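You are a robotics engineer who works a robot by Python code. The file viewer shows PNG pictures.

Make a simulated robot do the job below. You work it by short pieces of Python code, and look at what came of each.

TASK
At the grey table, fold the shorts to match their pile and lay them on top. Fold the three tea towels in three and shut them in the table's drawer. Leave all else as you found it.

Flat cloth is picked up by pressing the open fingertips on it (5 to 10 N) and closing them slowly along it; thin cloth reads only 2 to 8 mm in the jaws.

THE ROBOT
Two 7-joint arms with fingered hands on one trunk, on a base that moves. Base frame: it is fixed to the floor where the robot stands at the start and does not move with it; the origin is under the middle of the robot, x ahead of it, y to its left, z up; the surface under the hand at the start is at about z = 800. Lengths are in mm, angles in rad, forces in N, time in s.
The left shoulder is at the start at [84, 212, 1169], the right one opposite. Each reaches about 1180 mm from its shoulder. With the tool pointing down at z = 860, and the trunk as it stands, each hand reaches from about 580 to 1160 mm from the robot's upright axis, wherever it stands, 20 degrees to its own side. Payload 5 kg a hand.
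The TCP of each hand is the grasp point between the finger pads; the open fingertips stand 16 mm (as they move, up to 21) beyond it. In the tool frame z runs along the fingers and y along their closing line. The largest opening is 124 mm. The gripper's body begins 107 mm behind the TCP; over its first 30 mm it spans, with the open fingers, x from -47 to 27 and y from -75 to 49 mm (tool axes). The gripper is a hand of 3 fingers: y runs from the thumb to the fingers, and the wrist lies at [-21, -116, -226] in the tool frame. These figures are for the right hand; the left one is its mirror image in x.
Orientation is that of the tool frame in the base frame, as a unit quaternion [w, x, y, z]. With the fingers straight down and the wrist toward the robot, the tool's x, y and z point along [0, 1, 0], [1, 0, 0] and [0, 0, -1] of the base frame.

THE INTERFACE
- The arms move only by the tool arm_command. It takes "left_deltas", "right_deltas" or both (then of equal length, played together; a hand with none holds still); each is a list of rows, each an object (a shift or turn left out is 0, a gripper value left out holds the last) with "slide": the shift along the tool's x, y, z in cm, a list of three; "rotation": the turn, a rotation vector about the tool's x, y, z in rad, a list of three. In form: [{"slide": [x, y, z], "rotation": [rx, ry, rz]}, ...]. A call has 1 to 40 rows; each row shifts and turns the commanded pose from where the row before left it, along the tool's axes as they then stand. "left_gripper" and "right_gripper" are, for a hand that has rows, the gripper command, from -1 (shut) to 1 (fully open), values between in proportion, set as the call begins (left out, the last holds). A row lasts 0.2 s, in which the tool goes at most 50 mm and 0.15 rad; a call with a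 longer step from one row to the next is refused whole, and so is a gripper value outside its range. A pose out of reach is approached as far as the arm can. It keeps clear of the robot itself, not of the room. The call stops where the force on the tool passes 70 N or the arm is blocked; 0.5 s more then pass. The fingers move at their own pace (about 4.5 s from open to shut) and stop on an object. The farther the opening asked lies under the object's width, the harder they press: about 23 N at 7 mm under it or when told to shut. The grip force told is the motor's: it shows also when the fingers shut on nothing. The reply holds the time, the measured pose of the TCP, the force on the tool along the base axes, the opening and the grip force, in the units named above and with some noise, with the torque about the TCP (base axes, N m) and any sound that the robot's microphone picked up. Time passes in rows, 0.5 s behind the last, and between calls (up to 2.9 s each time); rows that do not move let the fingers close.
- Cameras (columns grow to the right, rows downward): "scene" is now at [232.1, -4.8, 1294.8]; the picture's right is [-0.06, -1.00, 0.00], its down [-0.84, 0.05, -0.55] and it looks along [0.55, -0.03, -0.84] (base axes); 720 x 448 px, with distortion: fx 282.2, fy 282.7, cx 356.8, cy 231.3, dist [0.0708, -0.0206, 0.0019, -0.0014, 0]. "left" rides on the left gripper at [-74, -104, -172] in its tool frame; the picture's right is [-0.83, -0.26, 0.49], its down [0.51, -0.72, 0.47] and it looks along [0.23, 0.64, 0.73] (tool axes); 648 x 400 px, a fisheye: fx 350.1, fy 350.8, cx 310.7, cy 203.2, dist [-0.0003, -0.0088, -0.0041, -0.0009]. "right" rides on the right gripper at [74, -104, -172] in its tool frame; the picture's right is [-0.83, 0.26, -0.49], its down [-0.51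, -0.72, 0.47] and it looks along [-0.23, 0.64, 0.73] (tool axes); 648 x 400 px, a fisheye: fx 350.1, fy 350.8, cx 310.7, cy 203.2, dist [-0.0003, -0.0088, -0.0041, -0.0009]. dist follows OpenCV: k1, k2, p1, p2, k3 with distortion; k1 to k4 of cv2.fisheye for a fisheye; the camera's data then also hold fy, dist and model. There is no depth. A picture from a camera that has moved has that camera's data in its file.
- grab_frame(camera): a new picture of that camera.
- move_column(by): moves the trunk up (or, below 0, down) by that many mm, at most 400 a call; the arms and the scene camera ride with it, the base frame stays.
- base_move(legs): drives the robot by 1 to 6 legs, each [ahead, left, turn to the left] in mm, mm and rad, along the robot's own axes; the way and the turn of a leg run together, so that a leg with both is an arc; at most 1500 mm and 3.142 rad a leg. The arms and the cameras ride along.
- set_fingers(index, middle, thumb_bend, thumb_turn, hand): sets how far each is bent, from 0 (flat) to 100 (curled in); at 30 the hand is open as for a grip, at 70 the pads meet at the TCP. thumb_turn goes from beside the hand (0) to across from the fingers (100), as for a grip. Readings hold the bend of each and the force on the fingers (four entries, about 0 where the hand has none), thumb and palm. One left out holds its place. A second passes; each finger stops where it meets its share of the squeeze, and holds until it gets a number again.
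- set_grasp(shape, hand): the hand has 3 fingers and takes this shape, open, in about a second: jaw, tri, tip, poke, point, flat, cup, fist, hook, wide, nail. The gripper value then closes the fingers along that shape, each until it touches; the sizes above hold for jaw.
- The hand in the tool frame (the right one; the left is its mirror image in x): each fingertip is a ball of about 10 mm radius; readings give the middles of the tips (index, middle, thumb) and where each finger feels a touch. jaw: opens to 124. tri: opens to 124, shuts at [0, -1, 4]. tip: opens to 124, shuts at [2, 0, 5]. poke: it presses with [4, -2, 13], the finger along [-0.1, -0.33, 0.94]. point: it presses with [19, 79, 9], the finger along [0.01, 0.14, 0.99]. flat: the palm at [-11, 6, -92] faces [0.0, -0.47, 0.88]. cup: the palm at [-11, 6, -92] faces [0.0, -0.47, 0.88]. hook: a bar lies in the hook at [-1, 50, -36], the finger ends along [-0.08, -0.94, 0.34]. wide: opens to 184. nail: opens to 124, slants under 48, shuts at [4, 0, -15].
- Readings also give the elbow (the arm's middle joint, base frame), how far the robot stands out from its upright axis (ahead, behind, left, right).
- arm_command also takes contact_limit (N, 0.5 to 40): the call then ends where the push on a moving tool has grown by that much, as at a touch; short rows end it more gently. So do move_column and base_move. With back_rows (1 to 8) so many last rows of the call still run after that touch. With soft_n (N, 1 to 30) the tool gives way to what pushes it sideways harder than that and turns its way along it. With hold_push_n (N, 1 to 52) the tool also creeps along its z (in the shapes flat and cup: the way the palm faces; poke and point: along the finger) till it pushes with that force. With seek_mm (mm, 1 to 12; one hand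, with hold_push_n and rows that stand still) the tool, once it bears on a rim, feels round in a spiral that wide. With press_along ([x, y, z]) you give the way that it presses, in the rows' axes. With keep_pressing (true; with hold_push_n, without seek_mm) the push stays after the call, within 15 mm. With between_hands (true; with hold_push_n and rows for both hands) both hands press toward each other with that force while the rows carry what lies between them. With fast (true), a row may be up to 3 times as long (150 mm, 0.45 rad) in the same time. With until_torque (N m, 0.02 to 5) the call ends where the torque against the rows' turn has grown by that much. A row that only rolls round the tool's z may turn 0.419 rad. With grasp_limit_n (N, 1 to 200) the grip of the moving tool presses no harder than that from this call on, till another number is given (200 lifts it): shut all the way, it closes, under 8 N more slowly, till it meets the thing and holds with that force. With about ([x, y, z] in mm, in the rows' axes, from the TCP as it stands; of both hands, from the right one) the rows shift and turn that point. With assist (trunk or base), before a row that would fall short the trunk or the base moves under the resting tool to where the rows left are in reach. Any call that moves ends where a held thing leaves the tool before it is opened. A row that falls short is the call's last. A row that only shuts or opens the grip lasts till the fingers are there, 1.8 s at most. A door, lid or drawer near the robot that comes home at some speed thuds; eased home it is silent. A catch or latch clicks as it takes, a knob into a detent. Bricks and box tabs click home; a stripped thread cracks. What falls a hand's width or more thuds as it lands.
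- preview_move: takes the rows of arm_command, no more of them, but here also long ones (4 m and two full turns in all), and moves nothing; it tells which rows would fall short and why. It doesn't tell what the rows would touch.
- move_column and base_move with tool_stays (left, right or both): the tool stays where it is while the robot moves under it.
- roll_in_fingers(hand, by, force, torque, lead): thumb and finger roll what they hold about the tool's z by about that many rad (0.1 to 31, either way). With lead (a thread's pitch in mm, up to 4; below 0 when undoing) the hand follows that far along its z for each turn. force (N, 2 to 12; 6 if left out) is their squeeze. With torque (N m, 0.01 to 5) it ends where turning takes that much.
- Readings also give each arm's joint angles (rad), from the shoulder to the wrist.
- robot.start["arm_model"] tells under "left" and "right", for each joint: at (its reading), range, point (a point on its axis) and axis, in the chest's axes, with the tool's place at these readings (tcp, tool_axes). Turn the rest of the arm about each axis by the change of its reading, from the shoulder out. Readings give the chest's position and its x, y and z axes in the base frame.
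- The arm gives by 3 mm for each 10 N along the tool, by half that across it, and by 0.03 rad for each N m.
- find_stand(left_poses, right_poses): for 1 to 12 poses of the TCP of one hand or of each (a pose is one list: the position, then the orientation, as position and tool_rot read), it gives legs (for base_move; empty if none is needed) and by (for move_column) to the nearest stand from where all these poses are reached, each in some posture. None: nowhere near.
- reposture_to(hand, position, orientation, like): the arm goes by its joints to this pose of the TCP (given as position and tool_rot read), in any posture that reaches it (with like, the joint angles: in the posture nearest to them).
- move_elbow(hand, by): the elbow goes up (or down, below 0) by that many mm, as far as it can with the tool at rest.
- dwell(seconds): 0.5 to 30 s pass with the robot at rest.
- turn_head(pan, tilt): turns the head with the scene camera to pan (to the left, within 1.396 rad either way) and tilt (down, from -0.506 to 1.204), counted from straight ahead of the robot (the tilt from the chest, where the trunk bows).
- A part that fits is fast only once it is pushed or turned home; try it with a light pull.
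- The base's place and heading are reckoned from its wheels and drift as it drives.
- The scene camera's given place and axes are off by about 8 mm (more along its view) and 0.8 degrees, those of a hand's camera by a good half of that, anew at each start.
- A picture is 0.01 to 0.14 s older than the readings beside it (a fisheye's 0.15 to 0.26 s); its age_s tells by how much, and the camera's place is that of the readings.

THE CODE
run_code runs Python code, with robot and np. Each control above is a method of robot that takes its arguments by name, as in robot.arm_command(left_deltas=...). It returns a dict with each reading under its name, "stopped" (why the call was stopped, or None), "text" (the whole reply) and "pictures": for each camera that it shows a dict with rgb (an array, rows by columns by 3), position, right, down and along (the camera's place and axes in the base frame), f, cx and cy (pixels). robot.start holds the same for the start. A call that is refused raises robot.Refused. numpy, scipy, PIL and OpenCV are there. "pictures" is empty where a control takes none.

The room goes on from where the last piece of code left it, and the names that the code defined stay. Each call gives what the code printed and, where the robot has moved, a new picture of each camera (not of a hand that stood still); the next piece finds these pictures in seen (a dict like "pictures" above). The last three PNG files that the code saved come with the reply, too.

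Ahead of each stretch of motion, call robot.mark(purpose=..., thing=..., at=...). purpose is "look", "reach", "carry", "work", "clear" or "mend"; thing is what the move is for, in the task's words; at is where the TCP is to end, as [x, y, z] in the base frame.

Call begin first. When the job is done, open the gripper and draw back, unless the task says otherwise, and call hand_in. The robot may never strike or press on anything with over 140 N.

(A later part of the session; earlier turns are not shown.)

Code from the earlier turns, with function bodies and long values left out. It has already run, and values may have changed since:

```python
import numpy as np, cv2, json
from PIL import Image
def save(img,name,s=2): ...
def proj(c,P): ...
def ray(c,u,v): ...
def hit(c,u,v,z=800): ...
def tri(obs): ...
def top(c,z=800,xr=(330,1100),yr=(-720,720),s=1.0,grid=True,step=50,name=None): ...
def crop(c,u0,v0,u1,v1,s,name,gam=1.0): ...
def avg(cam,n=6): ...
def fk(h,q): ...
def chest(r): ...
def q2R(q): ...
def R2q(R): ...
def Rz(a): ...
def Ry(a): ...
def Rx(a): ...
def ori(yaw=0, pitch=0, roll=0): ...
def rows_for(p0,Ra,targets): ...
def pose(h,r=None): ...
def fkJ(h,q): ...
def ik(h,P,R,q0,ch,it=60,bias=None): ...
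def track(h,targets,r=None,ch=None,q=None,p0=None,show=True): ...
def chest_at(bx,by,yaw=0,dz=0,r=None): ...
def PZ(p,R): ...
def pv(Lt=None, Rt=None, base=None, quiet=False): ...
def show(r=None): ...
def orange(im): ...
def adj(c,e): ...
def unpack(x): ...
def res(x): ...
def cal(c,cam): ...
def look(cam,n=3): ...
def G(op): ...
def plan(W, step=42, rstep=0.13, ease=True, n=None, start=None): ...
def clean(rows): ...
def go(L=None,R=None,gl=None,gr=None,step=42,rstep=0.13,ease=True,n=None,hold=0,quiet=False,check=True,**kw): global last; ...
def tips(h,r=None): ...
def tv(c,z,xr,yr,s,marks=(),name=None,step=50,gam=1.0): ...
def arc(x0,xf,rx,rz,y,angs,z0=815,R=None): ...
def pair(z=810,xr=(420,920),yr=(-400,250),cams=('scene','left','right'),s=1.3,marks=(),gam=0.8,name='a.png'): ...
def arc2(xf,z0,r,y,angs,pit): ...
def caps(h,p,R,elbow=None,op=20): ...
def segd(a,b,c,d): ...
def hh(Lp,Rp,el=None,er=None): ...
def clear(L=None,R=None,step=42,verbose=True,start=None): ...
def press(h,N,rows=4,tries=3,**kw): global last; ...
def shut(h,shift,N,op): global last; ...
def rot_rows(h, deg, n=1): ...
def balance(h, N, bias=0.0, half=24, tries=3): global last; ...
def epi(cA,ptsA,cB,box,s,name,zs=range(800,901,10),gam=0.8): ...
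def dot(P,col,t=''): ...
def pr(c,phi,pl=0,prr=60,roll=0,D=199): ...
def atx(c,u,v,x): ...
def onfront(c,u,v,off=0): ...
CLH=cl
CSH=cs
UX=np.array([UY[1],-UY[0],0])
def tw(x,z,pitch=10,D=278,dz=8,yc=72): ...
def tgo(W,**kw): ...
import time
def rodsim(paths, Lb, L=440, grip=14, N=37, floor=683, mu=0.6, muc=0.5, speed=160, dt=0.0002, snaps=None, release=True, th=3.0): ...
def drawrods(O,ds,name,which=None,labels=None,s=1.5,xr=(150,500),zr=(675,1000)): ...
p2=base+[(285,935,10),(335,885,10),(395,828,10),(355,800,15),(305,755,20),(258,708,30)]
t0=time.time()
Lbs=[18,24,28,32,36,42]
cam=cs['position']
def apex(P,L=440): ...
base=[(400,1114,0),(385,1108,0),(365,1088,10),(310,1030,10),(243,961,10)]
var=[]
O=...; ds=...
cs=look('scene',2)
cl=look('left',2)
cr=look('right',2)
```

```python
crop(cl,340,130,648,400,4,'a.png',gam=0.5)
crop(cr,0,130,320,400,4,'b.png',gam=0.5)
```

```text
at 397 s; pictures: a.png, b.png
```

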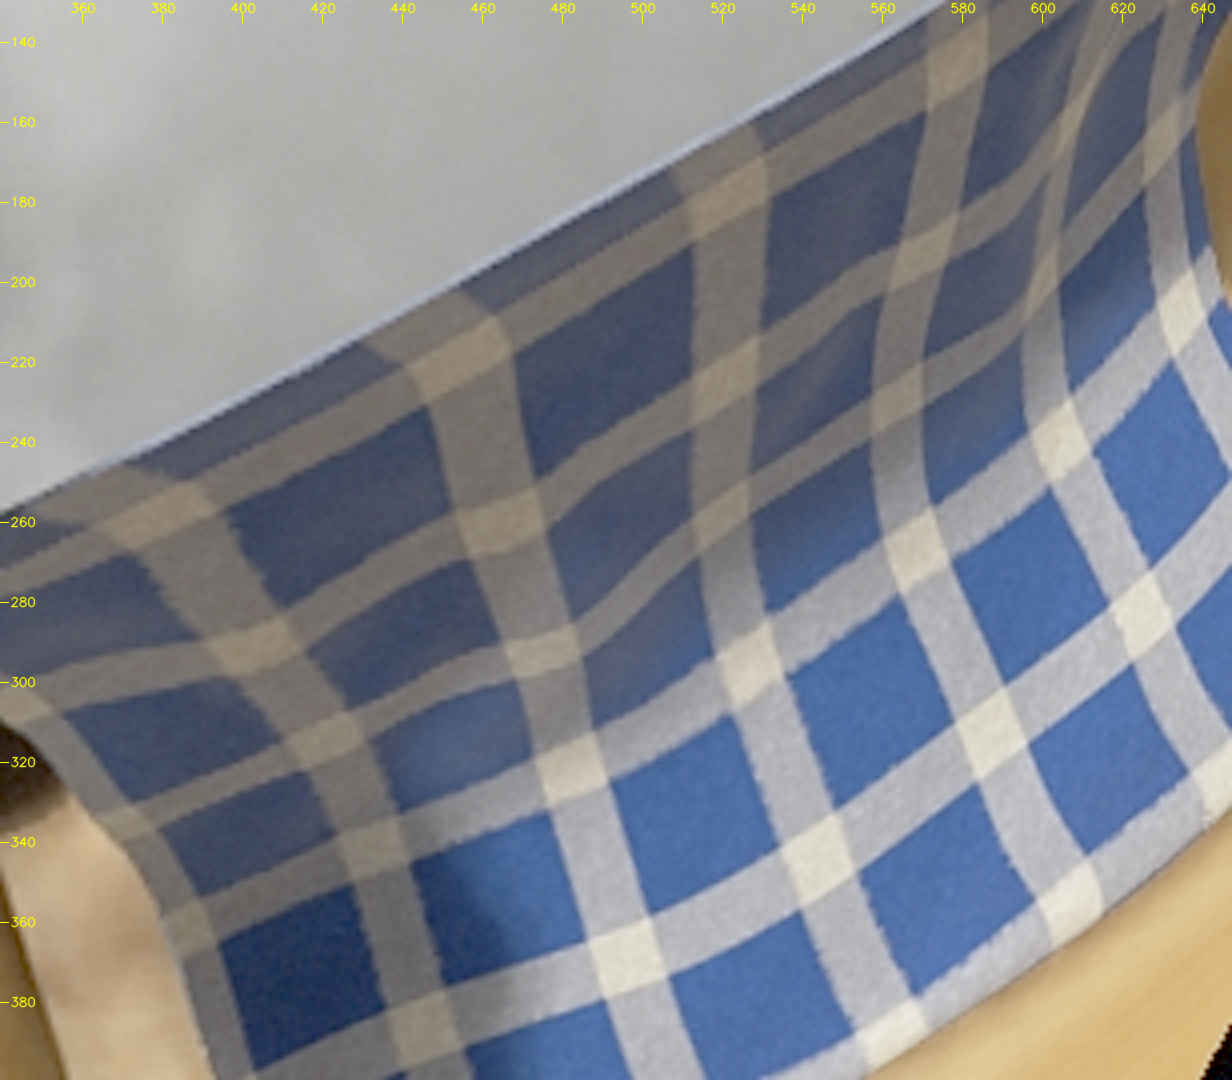

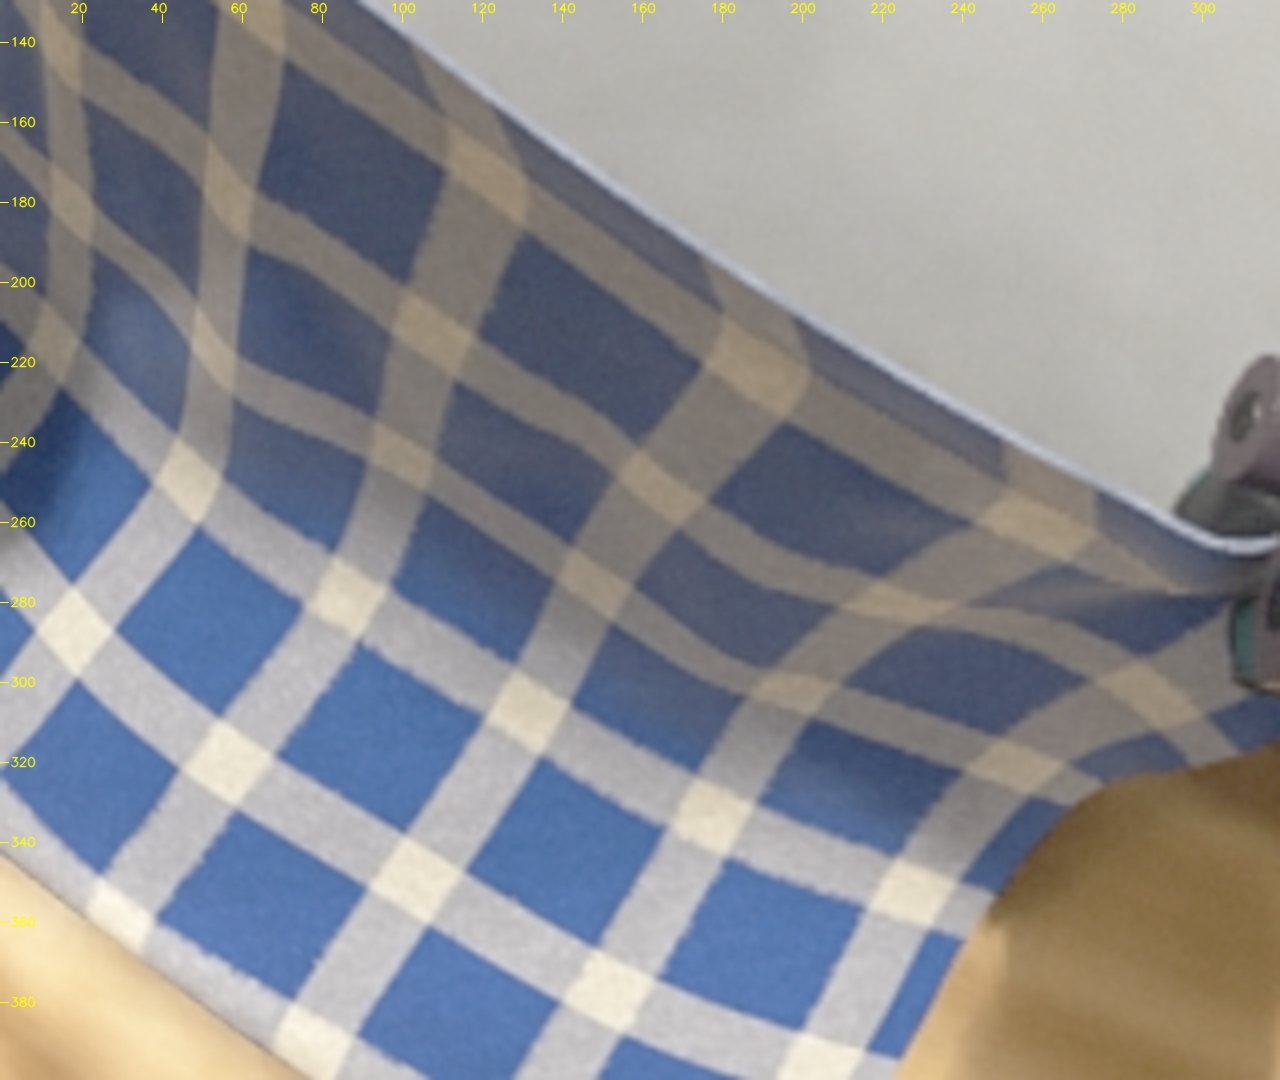

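```python
S=[(391,260),(388.5,275),(386.5,290),(386,307),(385,322),(384.5,335.5)]; Lp=[(521,179),(521,224),(520,259),(527,296),(544,344),(563,389)]; Rp=[(121,174),(107,213),(100,243),(86,279),(57,320),(29,357)]
PR=[]
for s,l,r in zip(S,Lp,Rp):
    p,e=tri([(cs,*s),(cl,*l),(cr,*r)]); PR.append(p); print(p,e)
PR=np.array(PR)
print('ends',hit(cs,328,337.5,695),hit(cs,449,341,690))
var=[]
for hx in (400,412,424):
    var.append([(hx,1114,0),(hx-15,1108,0),(hx-45,1088,10),(310,1030,10),(243,961,10),(320,950,8),(385,905,4),(425,865,0),(425.1,865,0),(425.2,865,0)])
LB=[26,31,36]
O,ds=rodsim(var*3,np.repeat(LB,3),release=False)
for b in range(9):
    P=O[-1,b]; s=np.linspace(0,440,len(P)); q=np.array([[np.interp(u,s,P[:,0]),np.interp(u,s,P[:,1])] for u in 31+49.5*np.arange(6)])
    print(LB[b//3],b%3,'hem %.0f'%P[-1,0],np.round(q-PR[:,[0,2]]).astype(int).tolist())
```

```text
[424.5  72.9 843.2] [1.7, 0.2, 1.9]
[416.6  77.8 796.4] [1.4, 0.2, 1.5]
[409.6  81.6 745.8] [1.0, 1.0, 1.2]
[385.8  83.5 702.8] [1.1, 1.6, 0.6]
[337.6  87.5 697.4] [1.1, 1.8, 0.8]
[290.8  90.1 704. ] [0.5, 1.2, 1.5]
ends [284.3 236.5 695. ] [294.5 -76.7 690. ]
26 0 hem 404 [[0, 3], [5, 1], [7, 2], [12, 0], [16, -10], [17, 1]]
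26 1 hem 415 [[0, 3], [5, 1], [7, 2], [13, 0], [17, -9], [18, 2]]
26 2 hem 427 [[0, 3], [6, 0], [9, 2], [16, -1], [19, -9], [21, 3]]
31 0 hem 404 [[0, 3], [7, 0], [9, 2], [15, 0], [19, -9], [21, 5]]
31 1 hem 416 [[0, 3], [7, 0], [11, 2], [19, -1], [22, -8], [25, 6]]
31 2 hem 427 [[1, 3], [8, 0], [13, 2], [20, -1], [24, -8], [27, 7]]
36 0 hem 405 [[0, 3], [6, 0], [7, 2], [11, 1], [14, -4], [16, 10]]
36 1 hem 416 [[0, 3], [5, 1], [4, 3], [1, 5], [2, 8], [1, 10]]
36 2 hem 428 [[0, 3], [3, 1], [-2, 3], [-10, 11], [-10, 17], [-7, 3]]
at 397 s; pictures: none, as the robot has not moved
```

```python
def tw2(x,z,pitch,dz,dx,D=276,yc=72):
    l,r=tw(x,z,pitch,D,dz,yc); return (l[0]-UX*dx,l[1]),(r[0]+UX*dx,r[1])
W=[tw2(438,832,2,8,0),tw2(421,805,7,7,1),tw2(372,769,16,5,4),tw2(320,739,24,2,7),tw2(296,727,28,0,8)]
robot.mark(purpose='work',thing='blue tea towel',at=list(W[-1][0][0]))
tgo(W,step=18)
cs=look('scene',2); cl=look('left',2); cr=look('right',2)
crop(cs,300,240,520,380,6,'a.png',gam=0.5)
V=pair(z=708,xr=(220,500),yr=(-140,300),name='b.png',s=2,gam=0.6)
```

```text
rows 15
t 400.8 stopped None base [-430.8, 128.5, -0.003] chest [-364.2, 130.9, 1180.0] out [780.0, 280.0, 580.0, 680.0]
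  left [282.0, 205.4, 727.6] F [0.3, -1.0, -0.7] open 0.0 gf 22.8 ff [0.0, 0.1, 0.0, 0.0, 0.1, 0.0] elbow [25.2, 622.0, 1052.0] q [1.859, 0.691, -1.977, 2.079, -0.082, -1.403, 1.92]
  right [309.3, -68.9, 727.2] F [-0.3, 1.3, 0.1] open 0.0 gf 22.9 ff [0.0, 0.1, 0.0, 0.0, 0.0, 0.1] elbow [-72.0, -458.9, 1061.0] q [1.787, 0.981, -1.869, 2.053, -0.182, -1.051, 1.81]
  >> ["left joints allow a turn about the tool's z of: [1.745, -1.396]", "right joints allow a turn about the tool's z of: [1.92, -5.585]"]
at 406 s; pictures: scene, right, left, a.png, b.png
```

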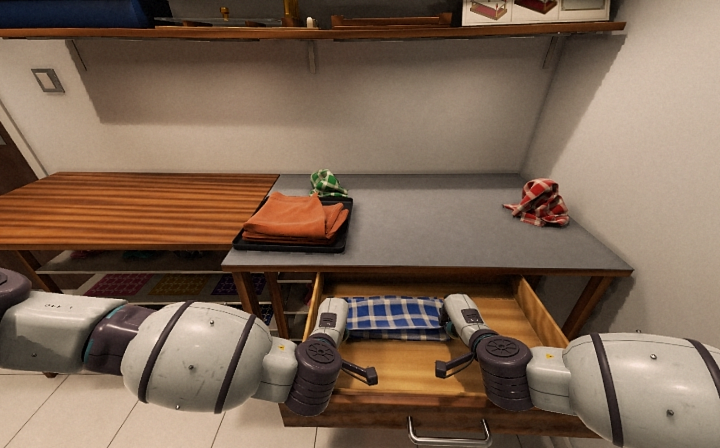

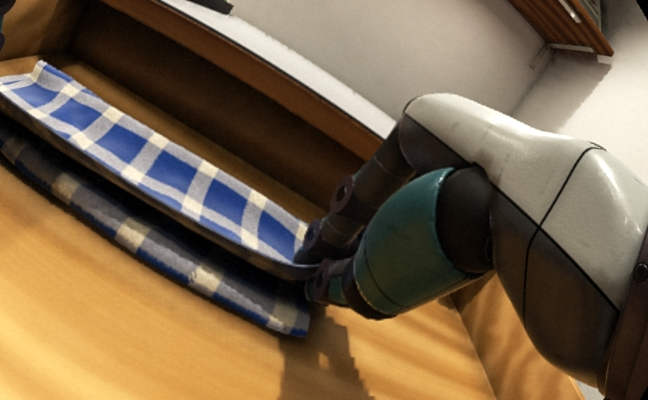

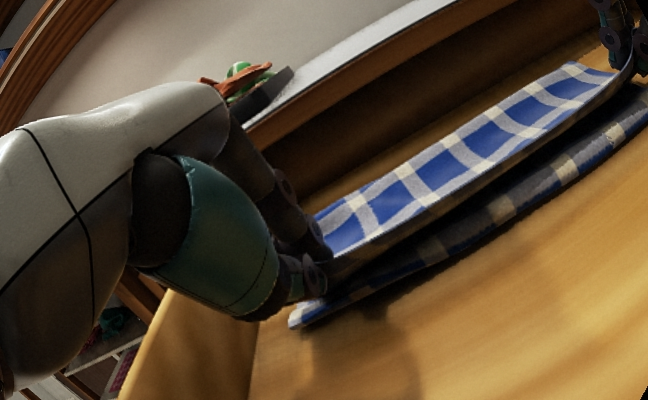

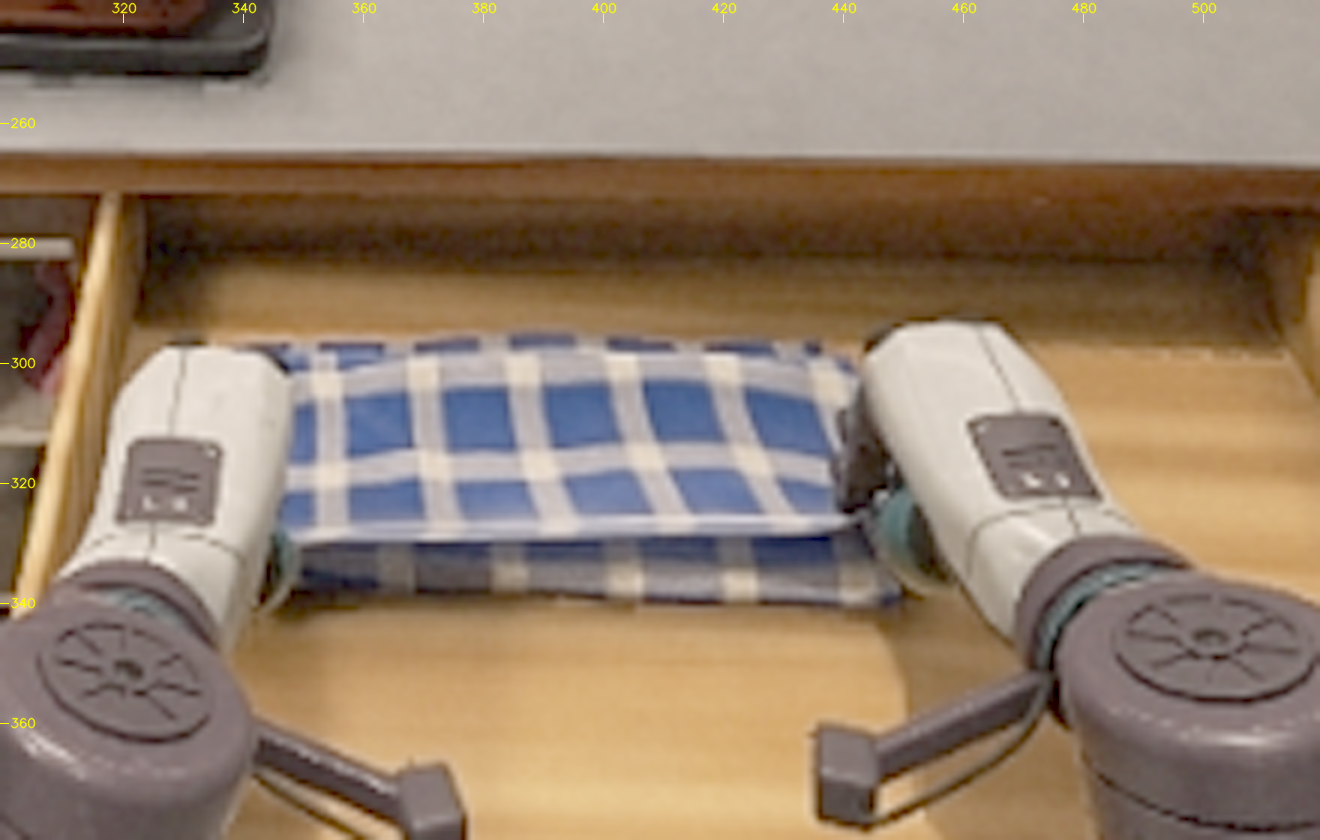

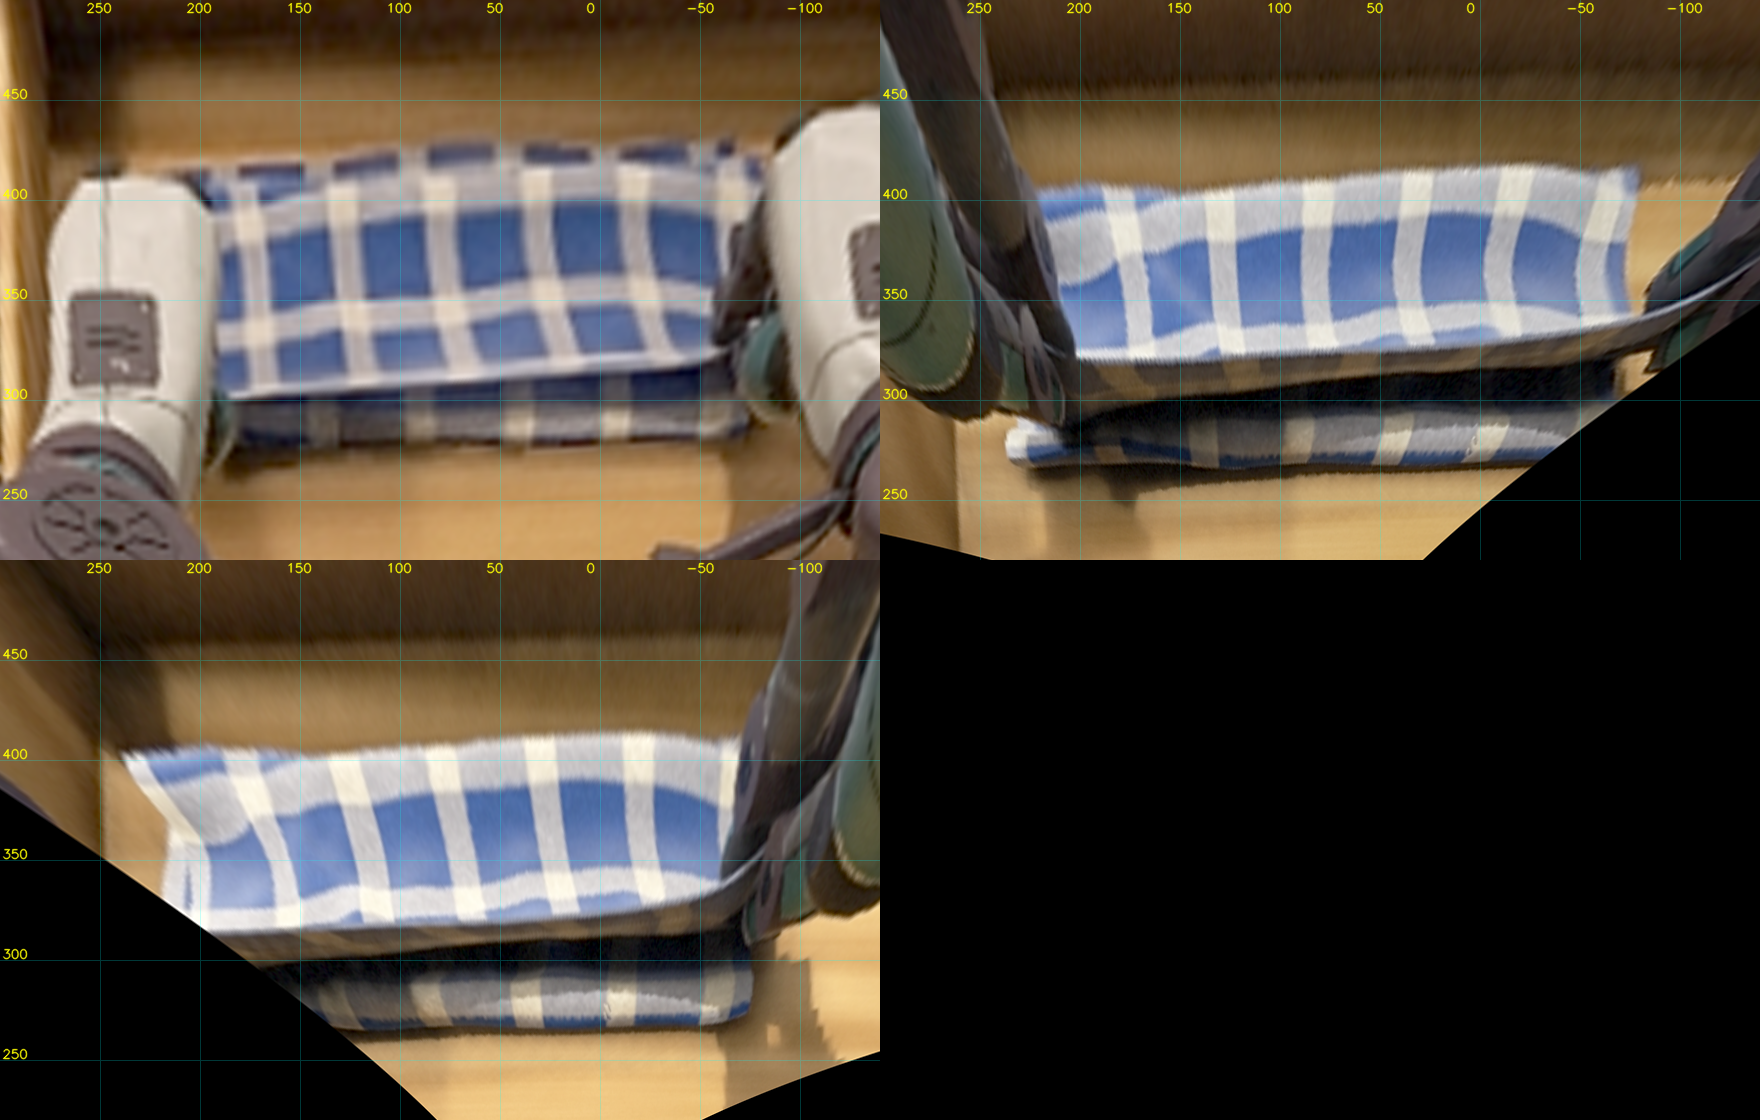

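```python
show()
import inspect
```

```text
t 400.8 stopped None base [-430.8, 128.5, -0.003] chest [-364.2, 130.9, 1180.0] out [780.0, 280.0, 580.0, 680.0]
  left [282.0, 205.4, 727.6] F [0.3, -1.0, -0.7] open 0.0 gf 22.8 ff [0.0, 0.1, 0.0, 0.0, 0.1, 0.0] elbow [25.2, 622.0, 1052.0] q [1.859, 0.691, -1.977, 2.079, -0.082, -1.403, 1.92]
  right [309.3, -68.9, 727.2] F [-0.3, 1.3, 0.1] open 0.0 gf 22.9 ff [0.0, 0.1, 0.0, 0.0, 0.0, 0.1] elbow [-72.0, -458.9, 1061.0] q [1.787, 0.981, -1.869, 2.053, -0.182, -1.051, 1.81]
  >> ["left joints allow a turn about the tool's z of: [1.745, -1.396]", "right joints allow a turn about the tool's z of: [1.92, -5.585]"]
at 406 s; pictures: none, as the robot has not moved
```

```python
o=pair(z=705,xr=(100,560),yr=(-330,320),s=1.1,name='a.png')
Image.fromarray(np.vstack([np.hstack([o['left']['rgb'],o['right']['rgb']])])).save('b.png')
crop(o['scene'],0,0,720,448,1.8,'c.png',0.8)
```

```text
at 406 s; pictures: a.png, b.png, c.png
```

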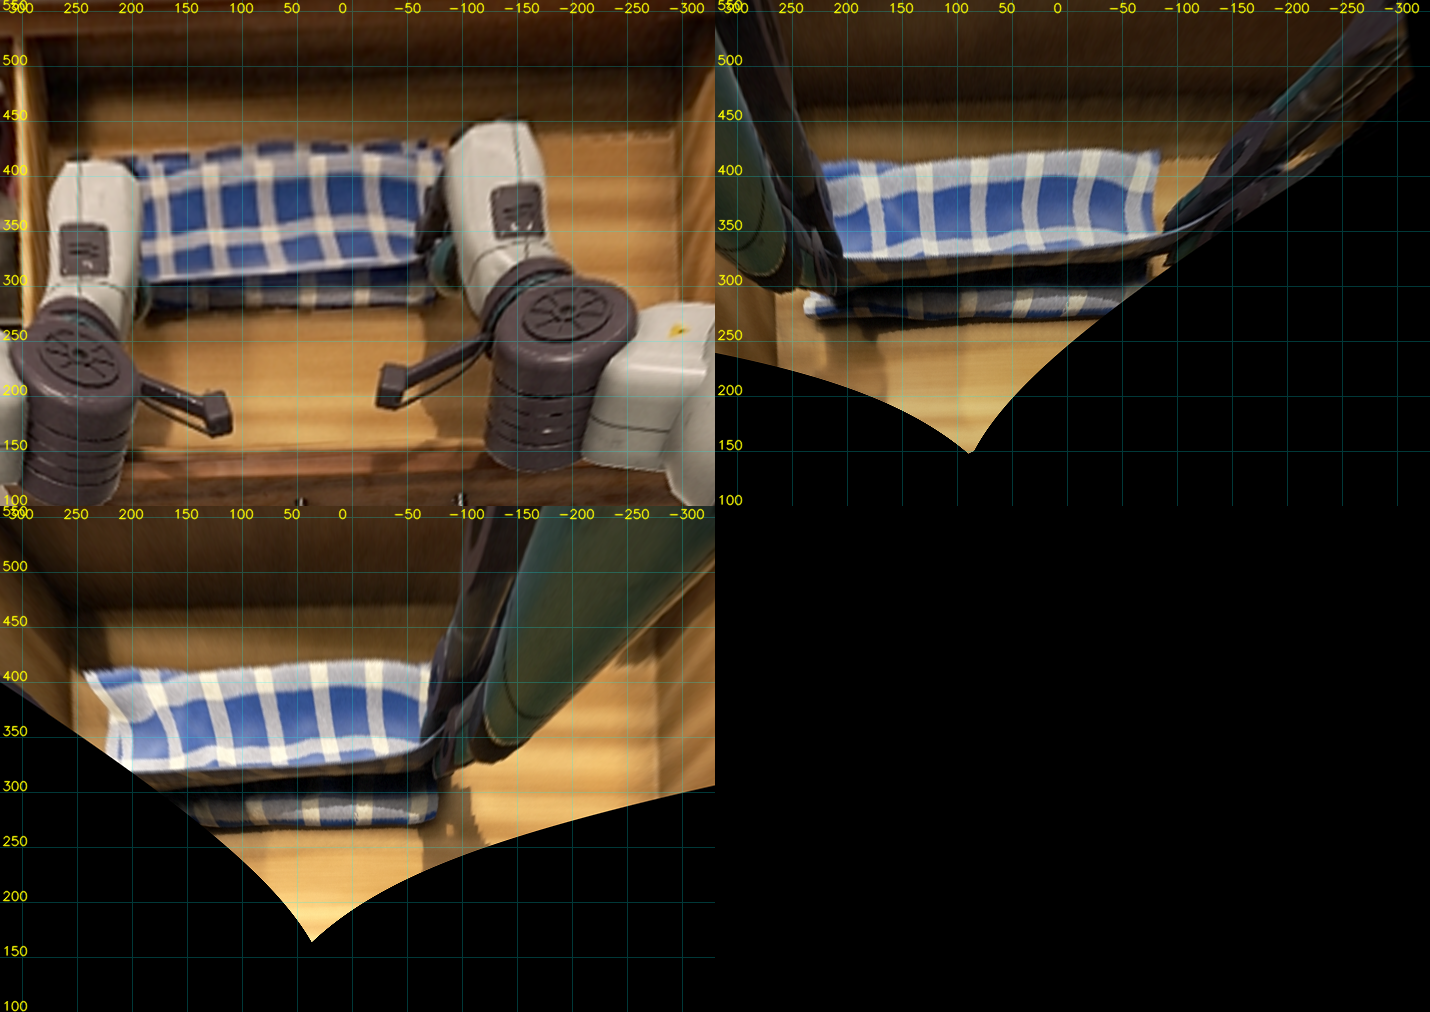

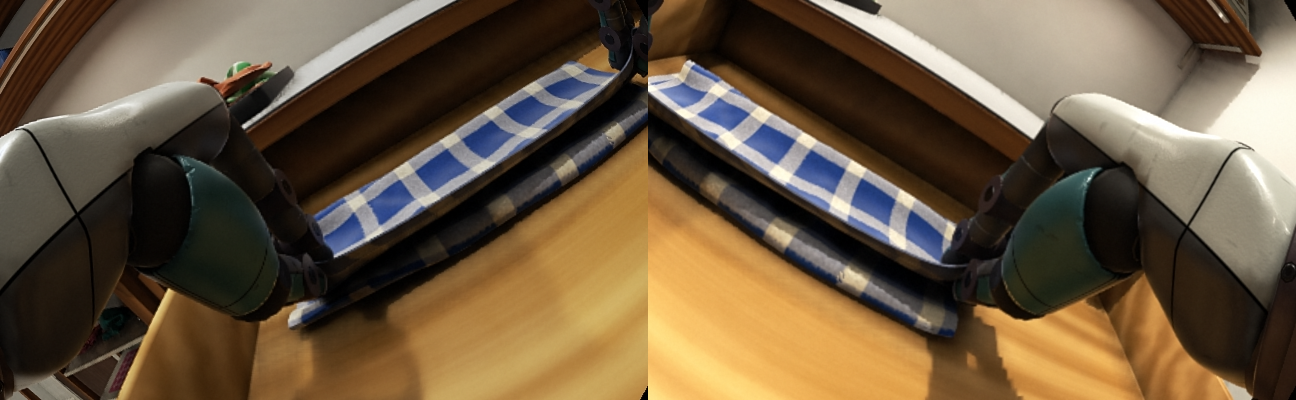

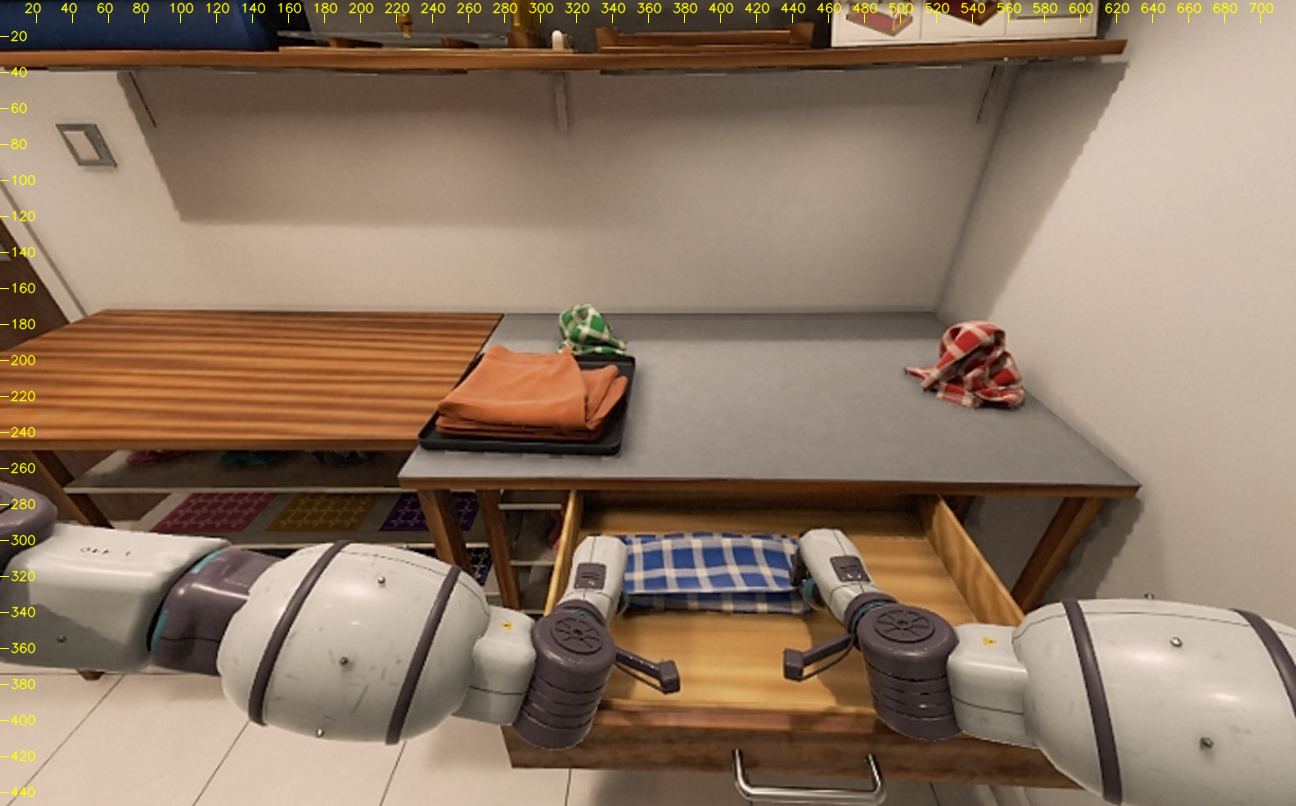

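```python
pl,Rl=pose('left'); pr,Rr=pose('right')
Ro=ori(2.3,28)
robot.mark(purpose='work',thing='blue tea towel',at=[301,-69,724])
go(L=[(np.array([281,205.4,725.]),Ro)],R=[(np.array([300,-69,724.]),Ro)],n=2,quiet=True)
robot.mark(purpose='clear',thing='blue tea towel',at=[240,-72,800])
go(L=[(np.array([280,205.4,729.]),Ro)],R=[(np.array([299,-69,728.]),Ro)],gl=G(28),gr=G(28),n=5,quiet=True)
go(L=[(np.array([266,205.4,742.]),Ro),(np.array([240,208,800.]),Ro)],R=[(np.array([285,-69,741.]),Ro),(np.array([255,-74,800.]),Ro)],step=20)
o=pair(z=700,xr=(100,560),yr=(-330,320),s=1.1,name='a.png')
Image.fromarray(np.vstack([np.hstack([o['left']['rgb'],o['right']['rgb']])])).save('b.png')
```

```text
rows 6
t 409.6 stopped None base [-430.8, 128.5, -0.003] chest [-364.0, 130.8, 1179.8] out [740.0, 280.0, 600.0, 700.0]
  left [240.3, 208.1, 799.8] F [0.3, 0.0, -0.7] open 29.8 gf 0.1 ff [0.0, 0.0, 0.0, 0.1, 0.1, 0.0] elbow [17.0, 641.9, 1082.0] q [1.927, 0.744, -1.944, 2.264, -0.014, -1.525, 1.857]
  right [254.8, -74.0, 799.5] F [-0.1, 0.3, 0.0] open 29.2 gf 0.1 ff [0.0, 0.0, 0.0, 0.1, 0.1, 0.0] elbow [-108.9, -491.2, 1097.0] q [1.873, 1.098, -1.873, 2.269, -0.099, -1.126, 1.73]
  >> ["left joints allow a turn about the tool's z of: [1.571, -0.698]", "right joints allow a turn about the tool's z of: [1.571, -1.222]"]
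at 410 s; pictures: scene, right, left, a.png, b.png
```

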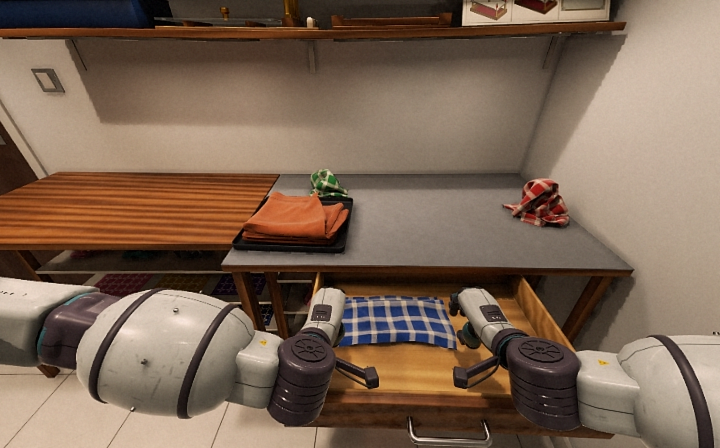

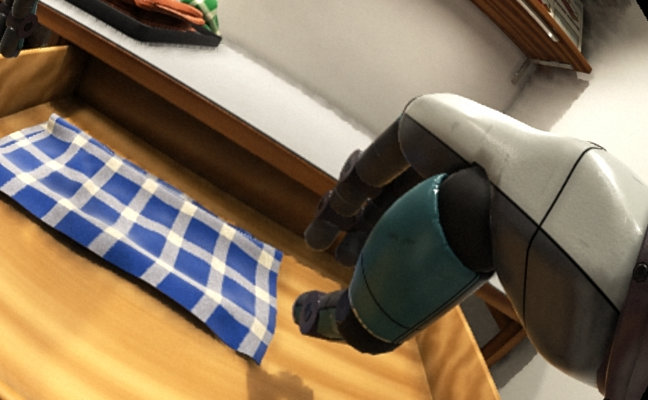

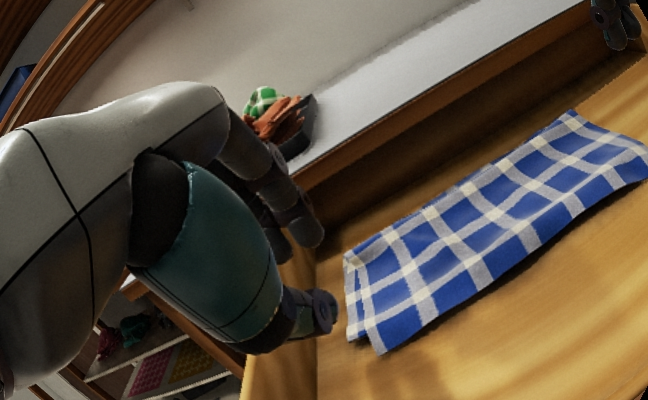

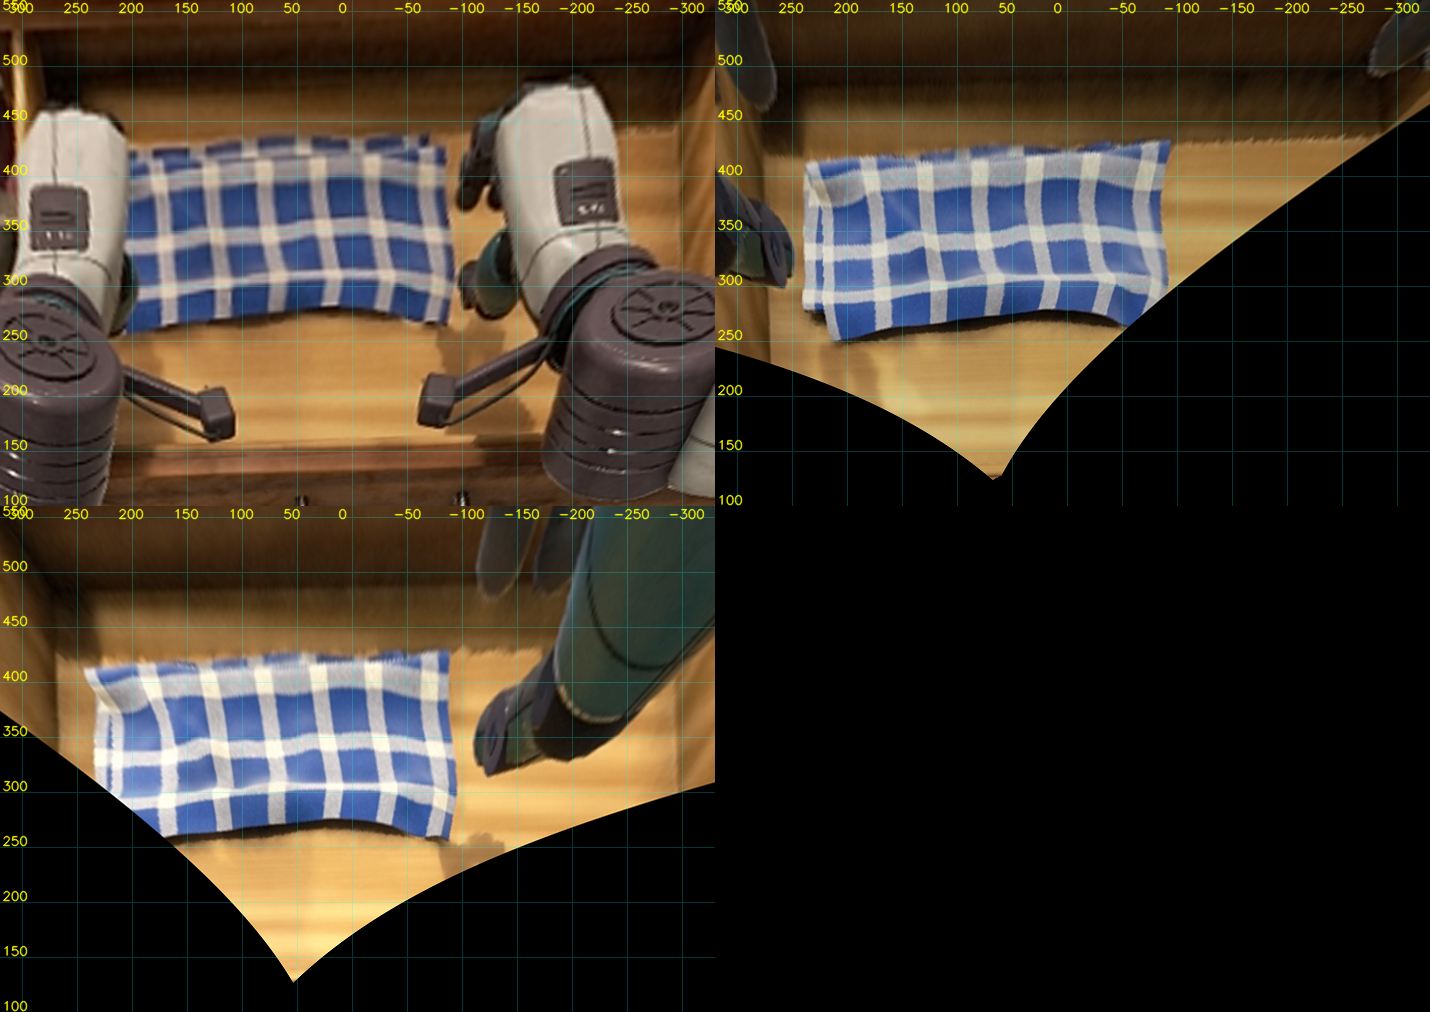

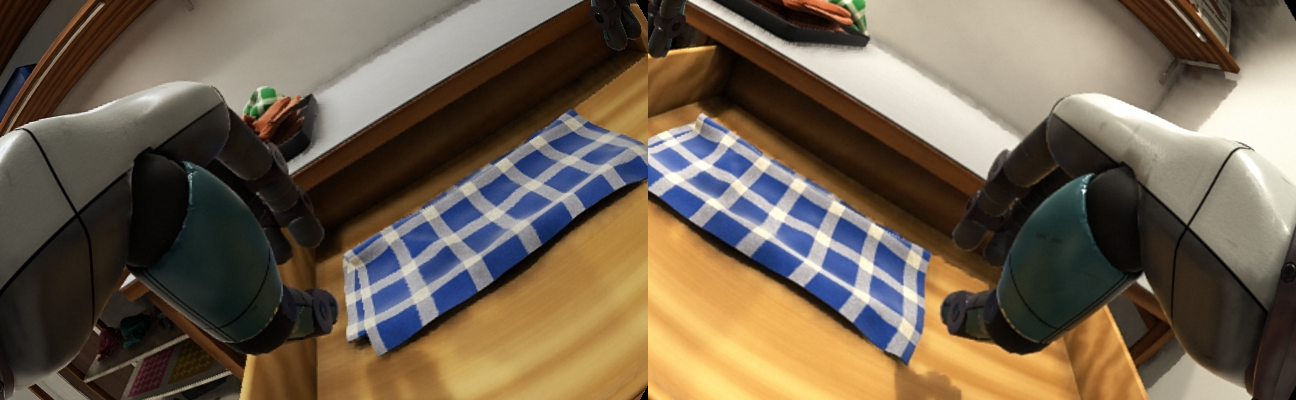

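```python
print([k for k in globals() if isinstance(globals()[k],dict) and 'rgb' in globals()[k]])
for n in ('CLH','CSH'):
    c=globals()[n]; print(n,c['position'],proj(c,np.array([920,280,830.])))
c=o['scene']
crop(c,280,150,380,220,9,'c.png',0.8)
def around(c,P,w,h,s,name,gam=0.8):
    u,v=np.ravel(proj(c,np.array(P,float)))[:2]; H,W=c['rgb'].shape[:2]
    u0=int(np.clip(u-w/2,0,W-w)); v0=int(np.clip(v-h/2,0,H-h))
    crop(c,u0,v0,u0+w,v0+h,s,name,gam)
around(CLH,[920,280,830],260,200,4.5,'a.png'); around(CSH,[920,280,830],160,120,7,'b.png')
```

```text
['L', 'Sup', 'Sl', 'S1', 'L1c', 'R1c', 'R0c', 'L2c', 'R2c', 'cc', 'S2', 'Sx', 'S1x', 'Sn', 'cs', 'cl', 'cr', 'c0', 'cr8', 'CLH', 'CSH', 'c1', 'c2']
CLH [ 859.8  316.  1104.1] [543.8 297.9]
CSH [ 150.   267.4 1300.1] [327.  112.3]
at 410 s; pictures: c.png, a.png, b.png
```

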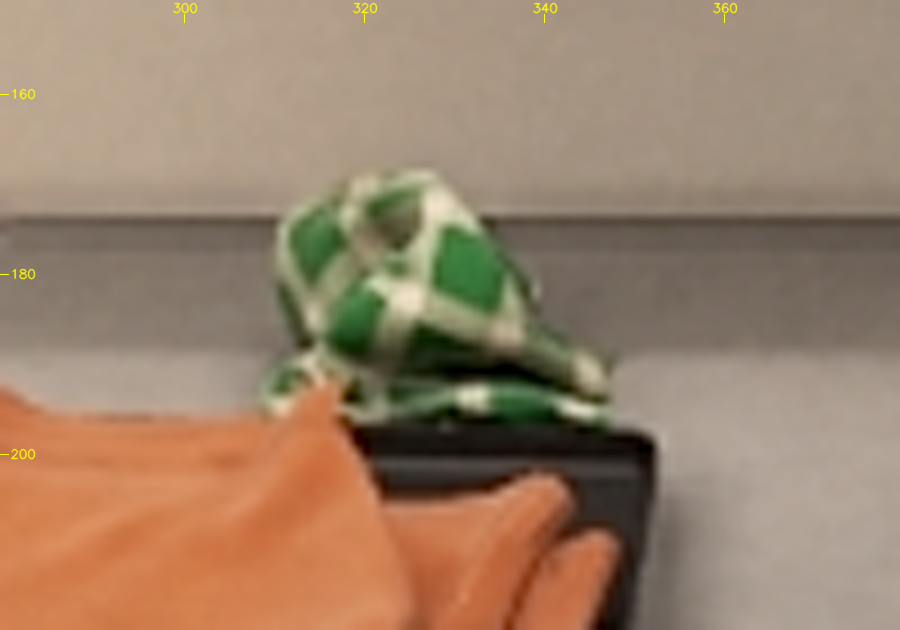

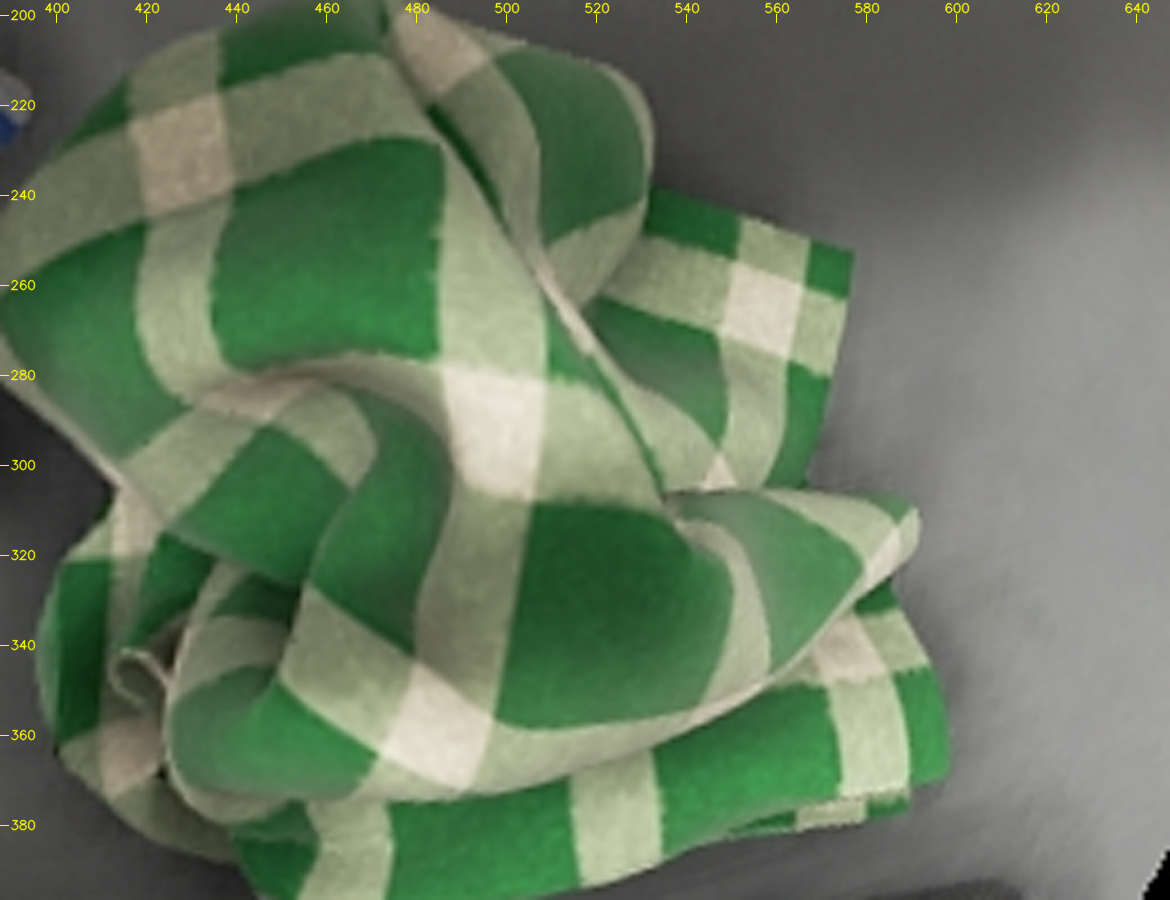

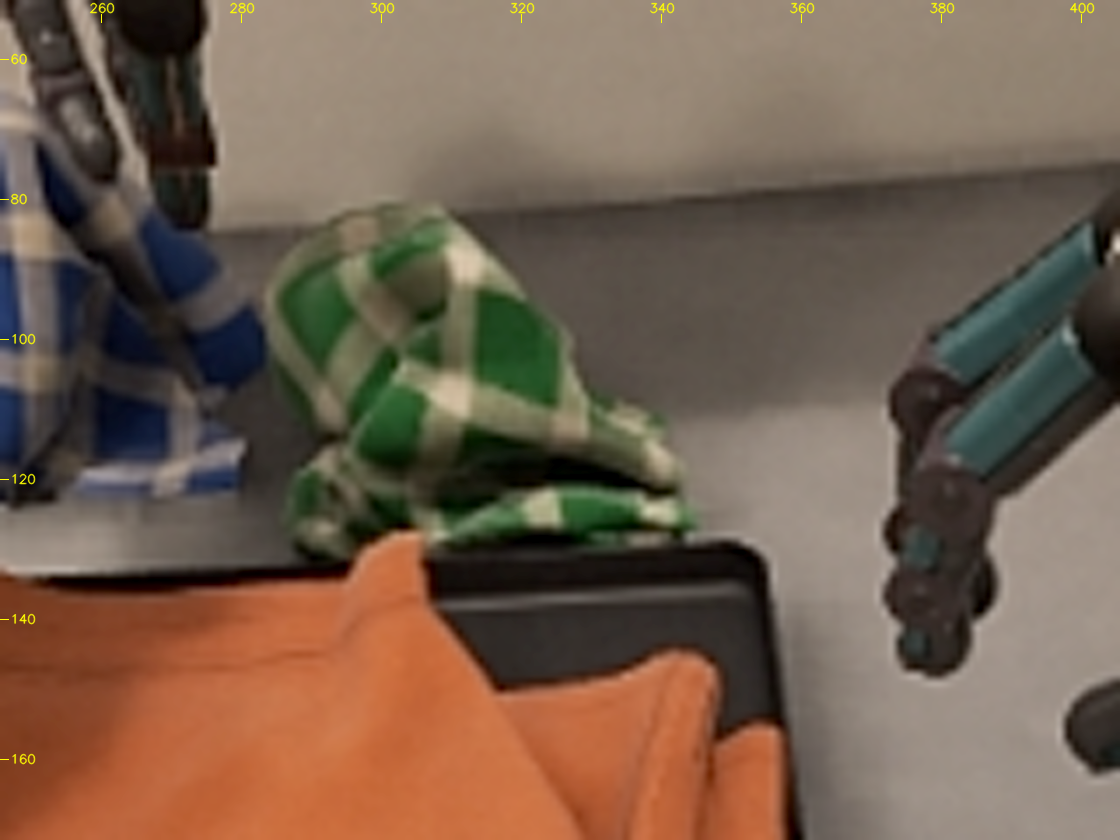

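```python
for a,b in [((497,293),(311.5,89.5)),((480,358),(310,108.5)),((428,230),(296,84)),((447,284),(301,92)),((590,312),(342,119)),((555,348),(327,112))]:
    P,e=tri([(CLH,*a),(CSH,*b)]); print(a,P.round(),e)
around(CLH,[950,320,880],330,300,3.3,'a.png')
crop(o['left'],330,90,648,370,3.5,'b.png',0.8); crop(o['right'],0,90,318,370,3.5,'c.png',0.8)
```

```text
(497, 293) [911. 316. 902.] [1.3, 1.3]
(480, 358) [877. 326. 870.] [2.8, 2.8]
(428, 230) [960. 358. 894.] [0.9, 0.9]
(447, 284) [922. 346. 891.] [2.0, 2.0]
(590, 312) [906. 238. 815.] [0.4, 0.4]
(555, 348) [879. 278. 856.] [0.9, 0.9]
at 410 s; pictures: a.png, b.png, c.png
```

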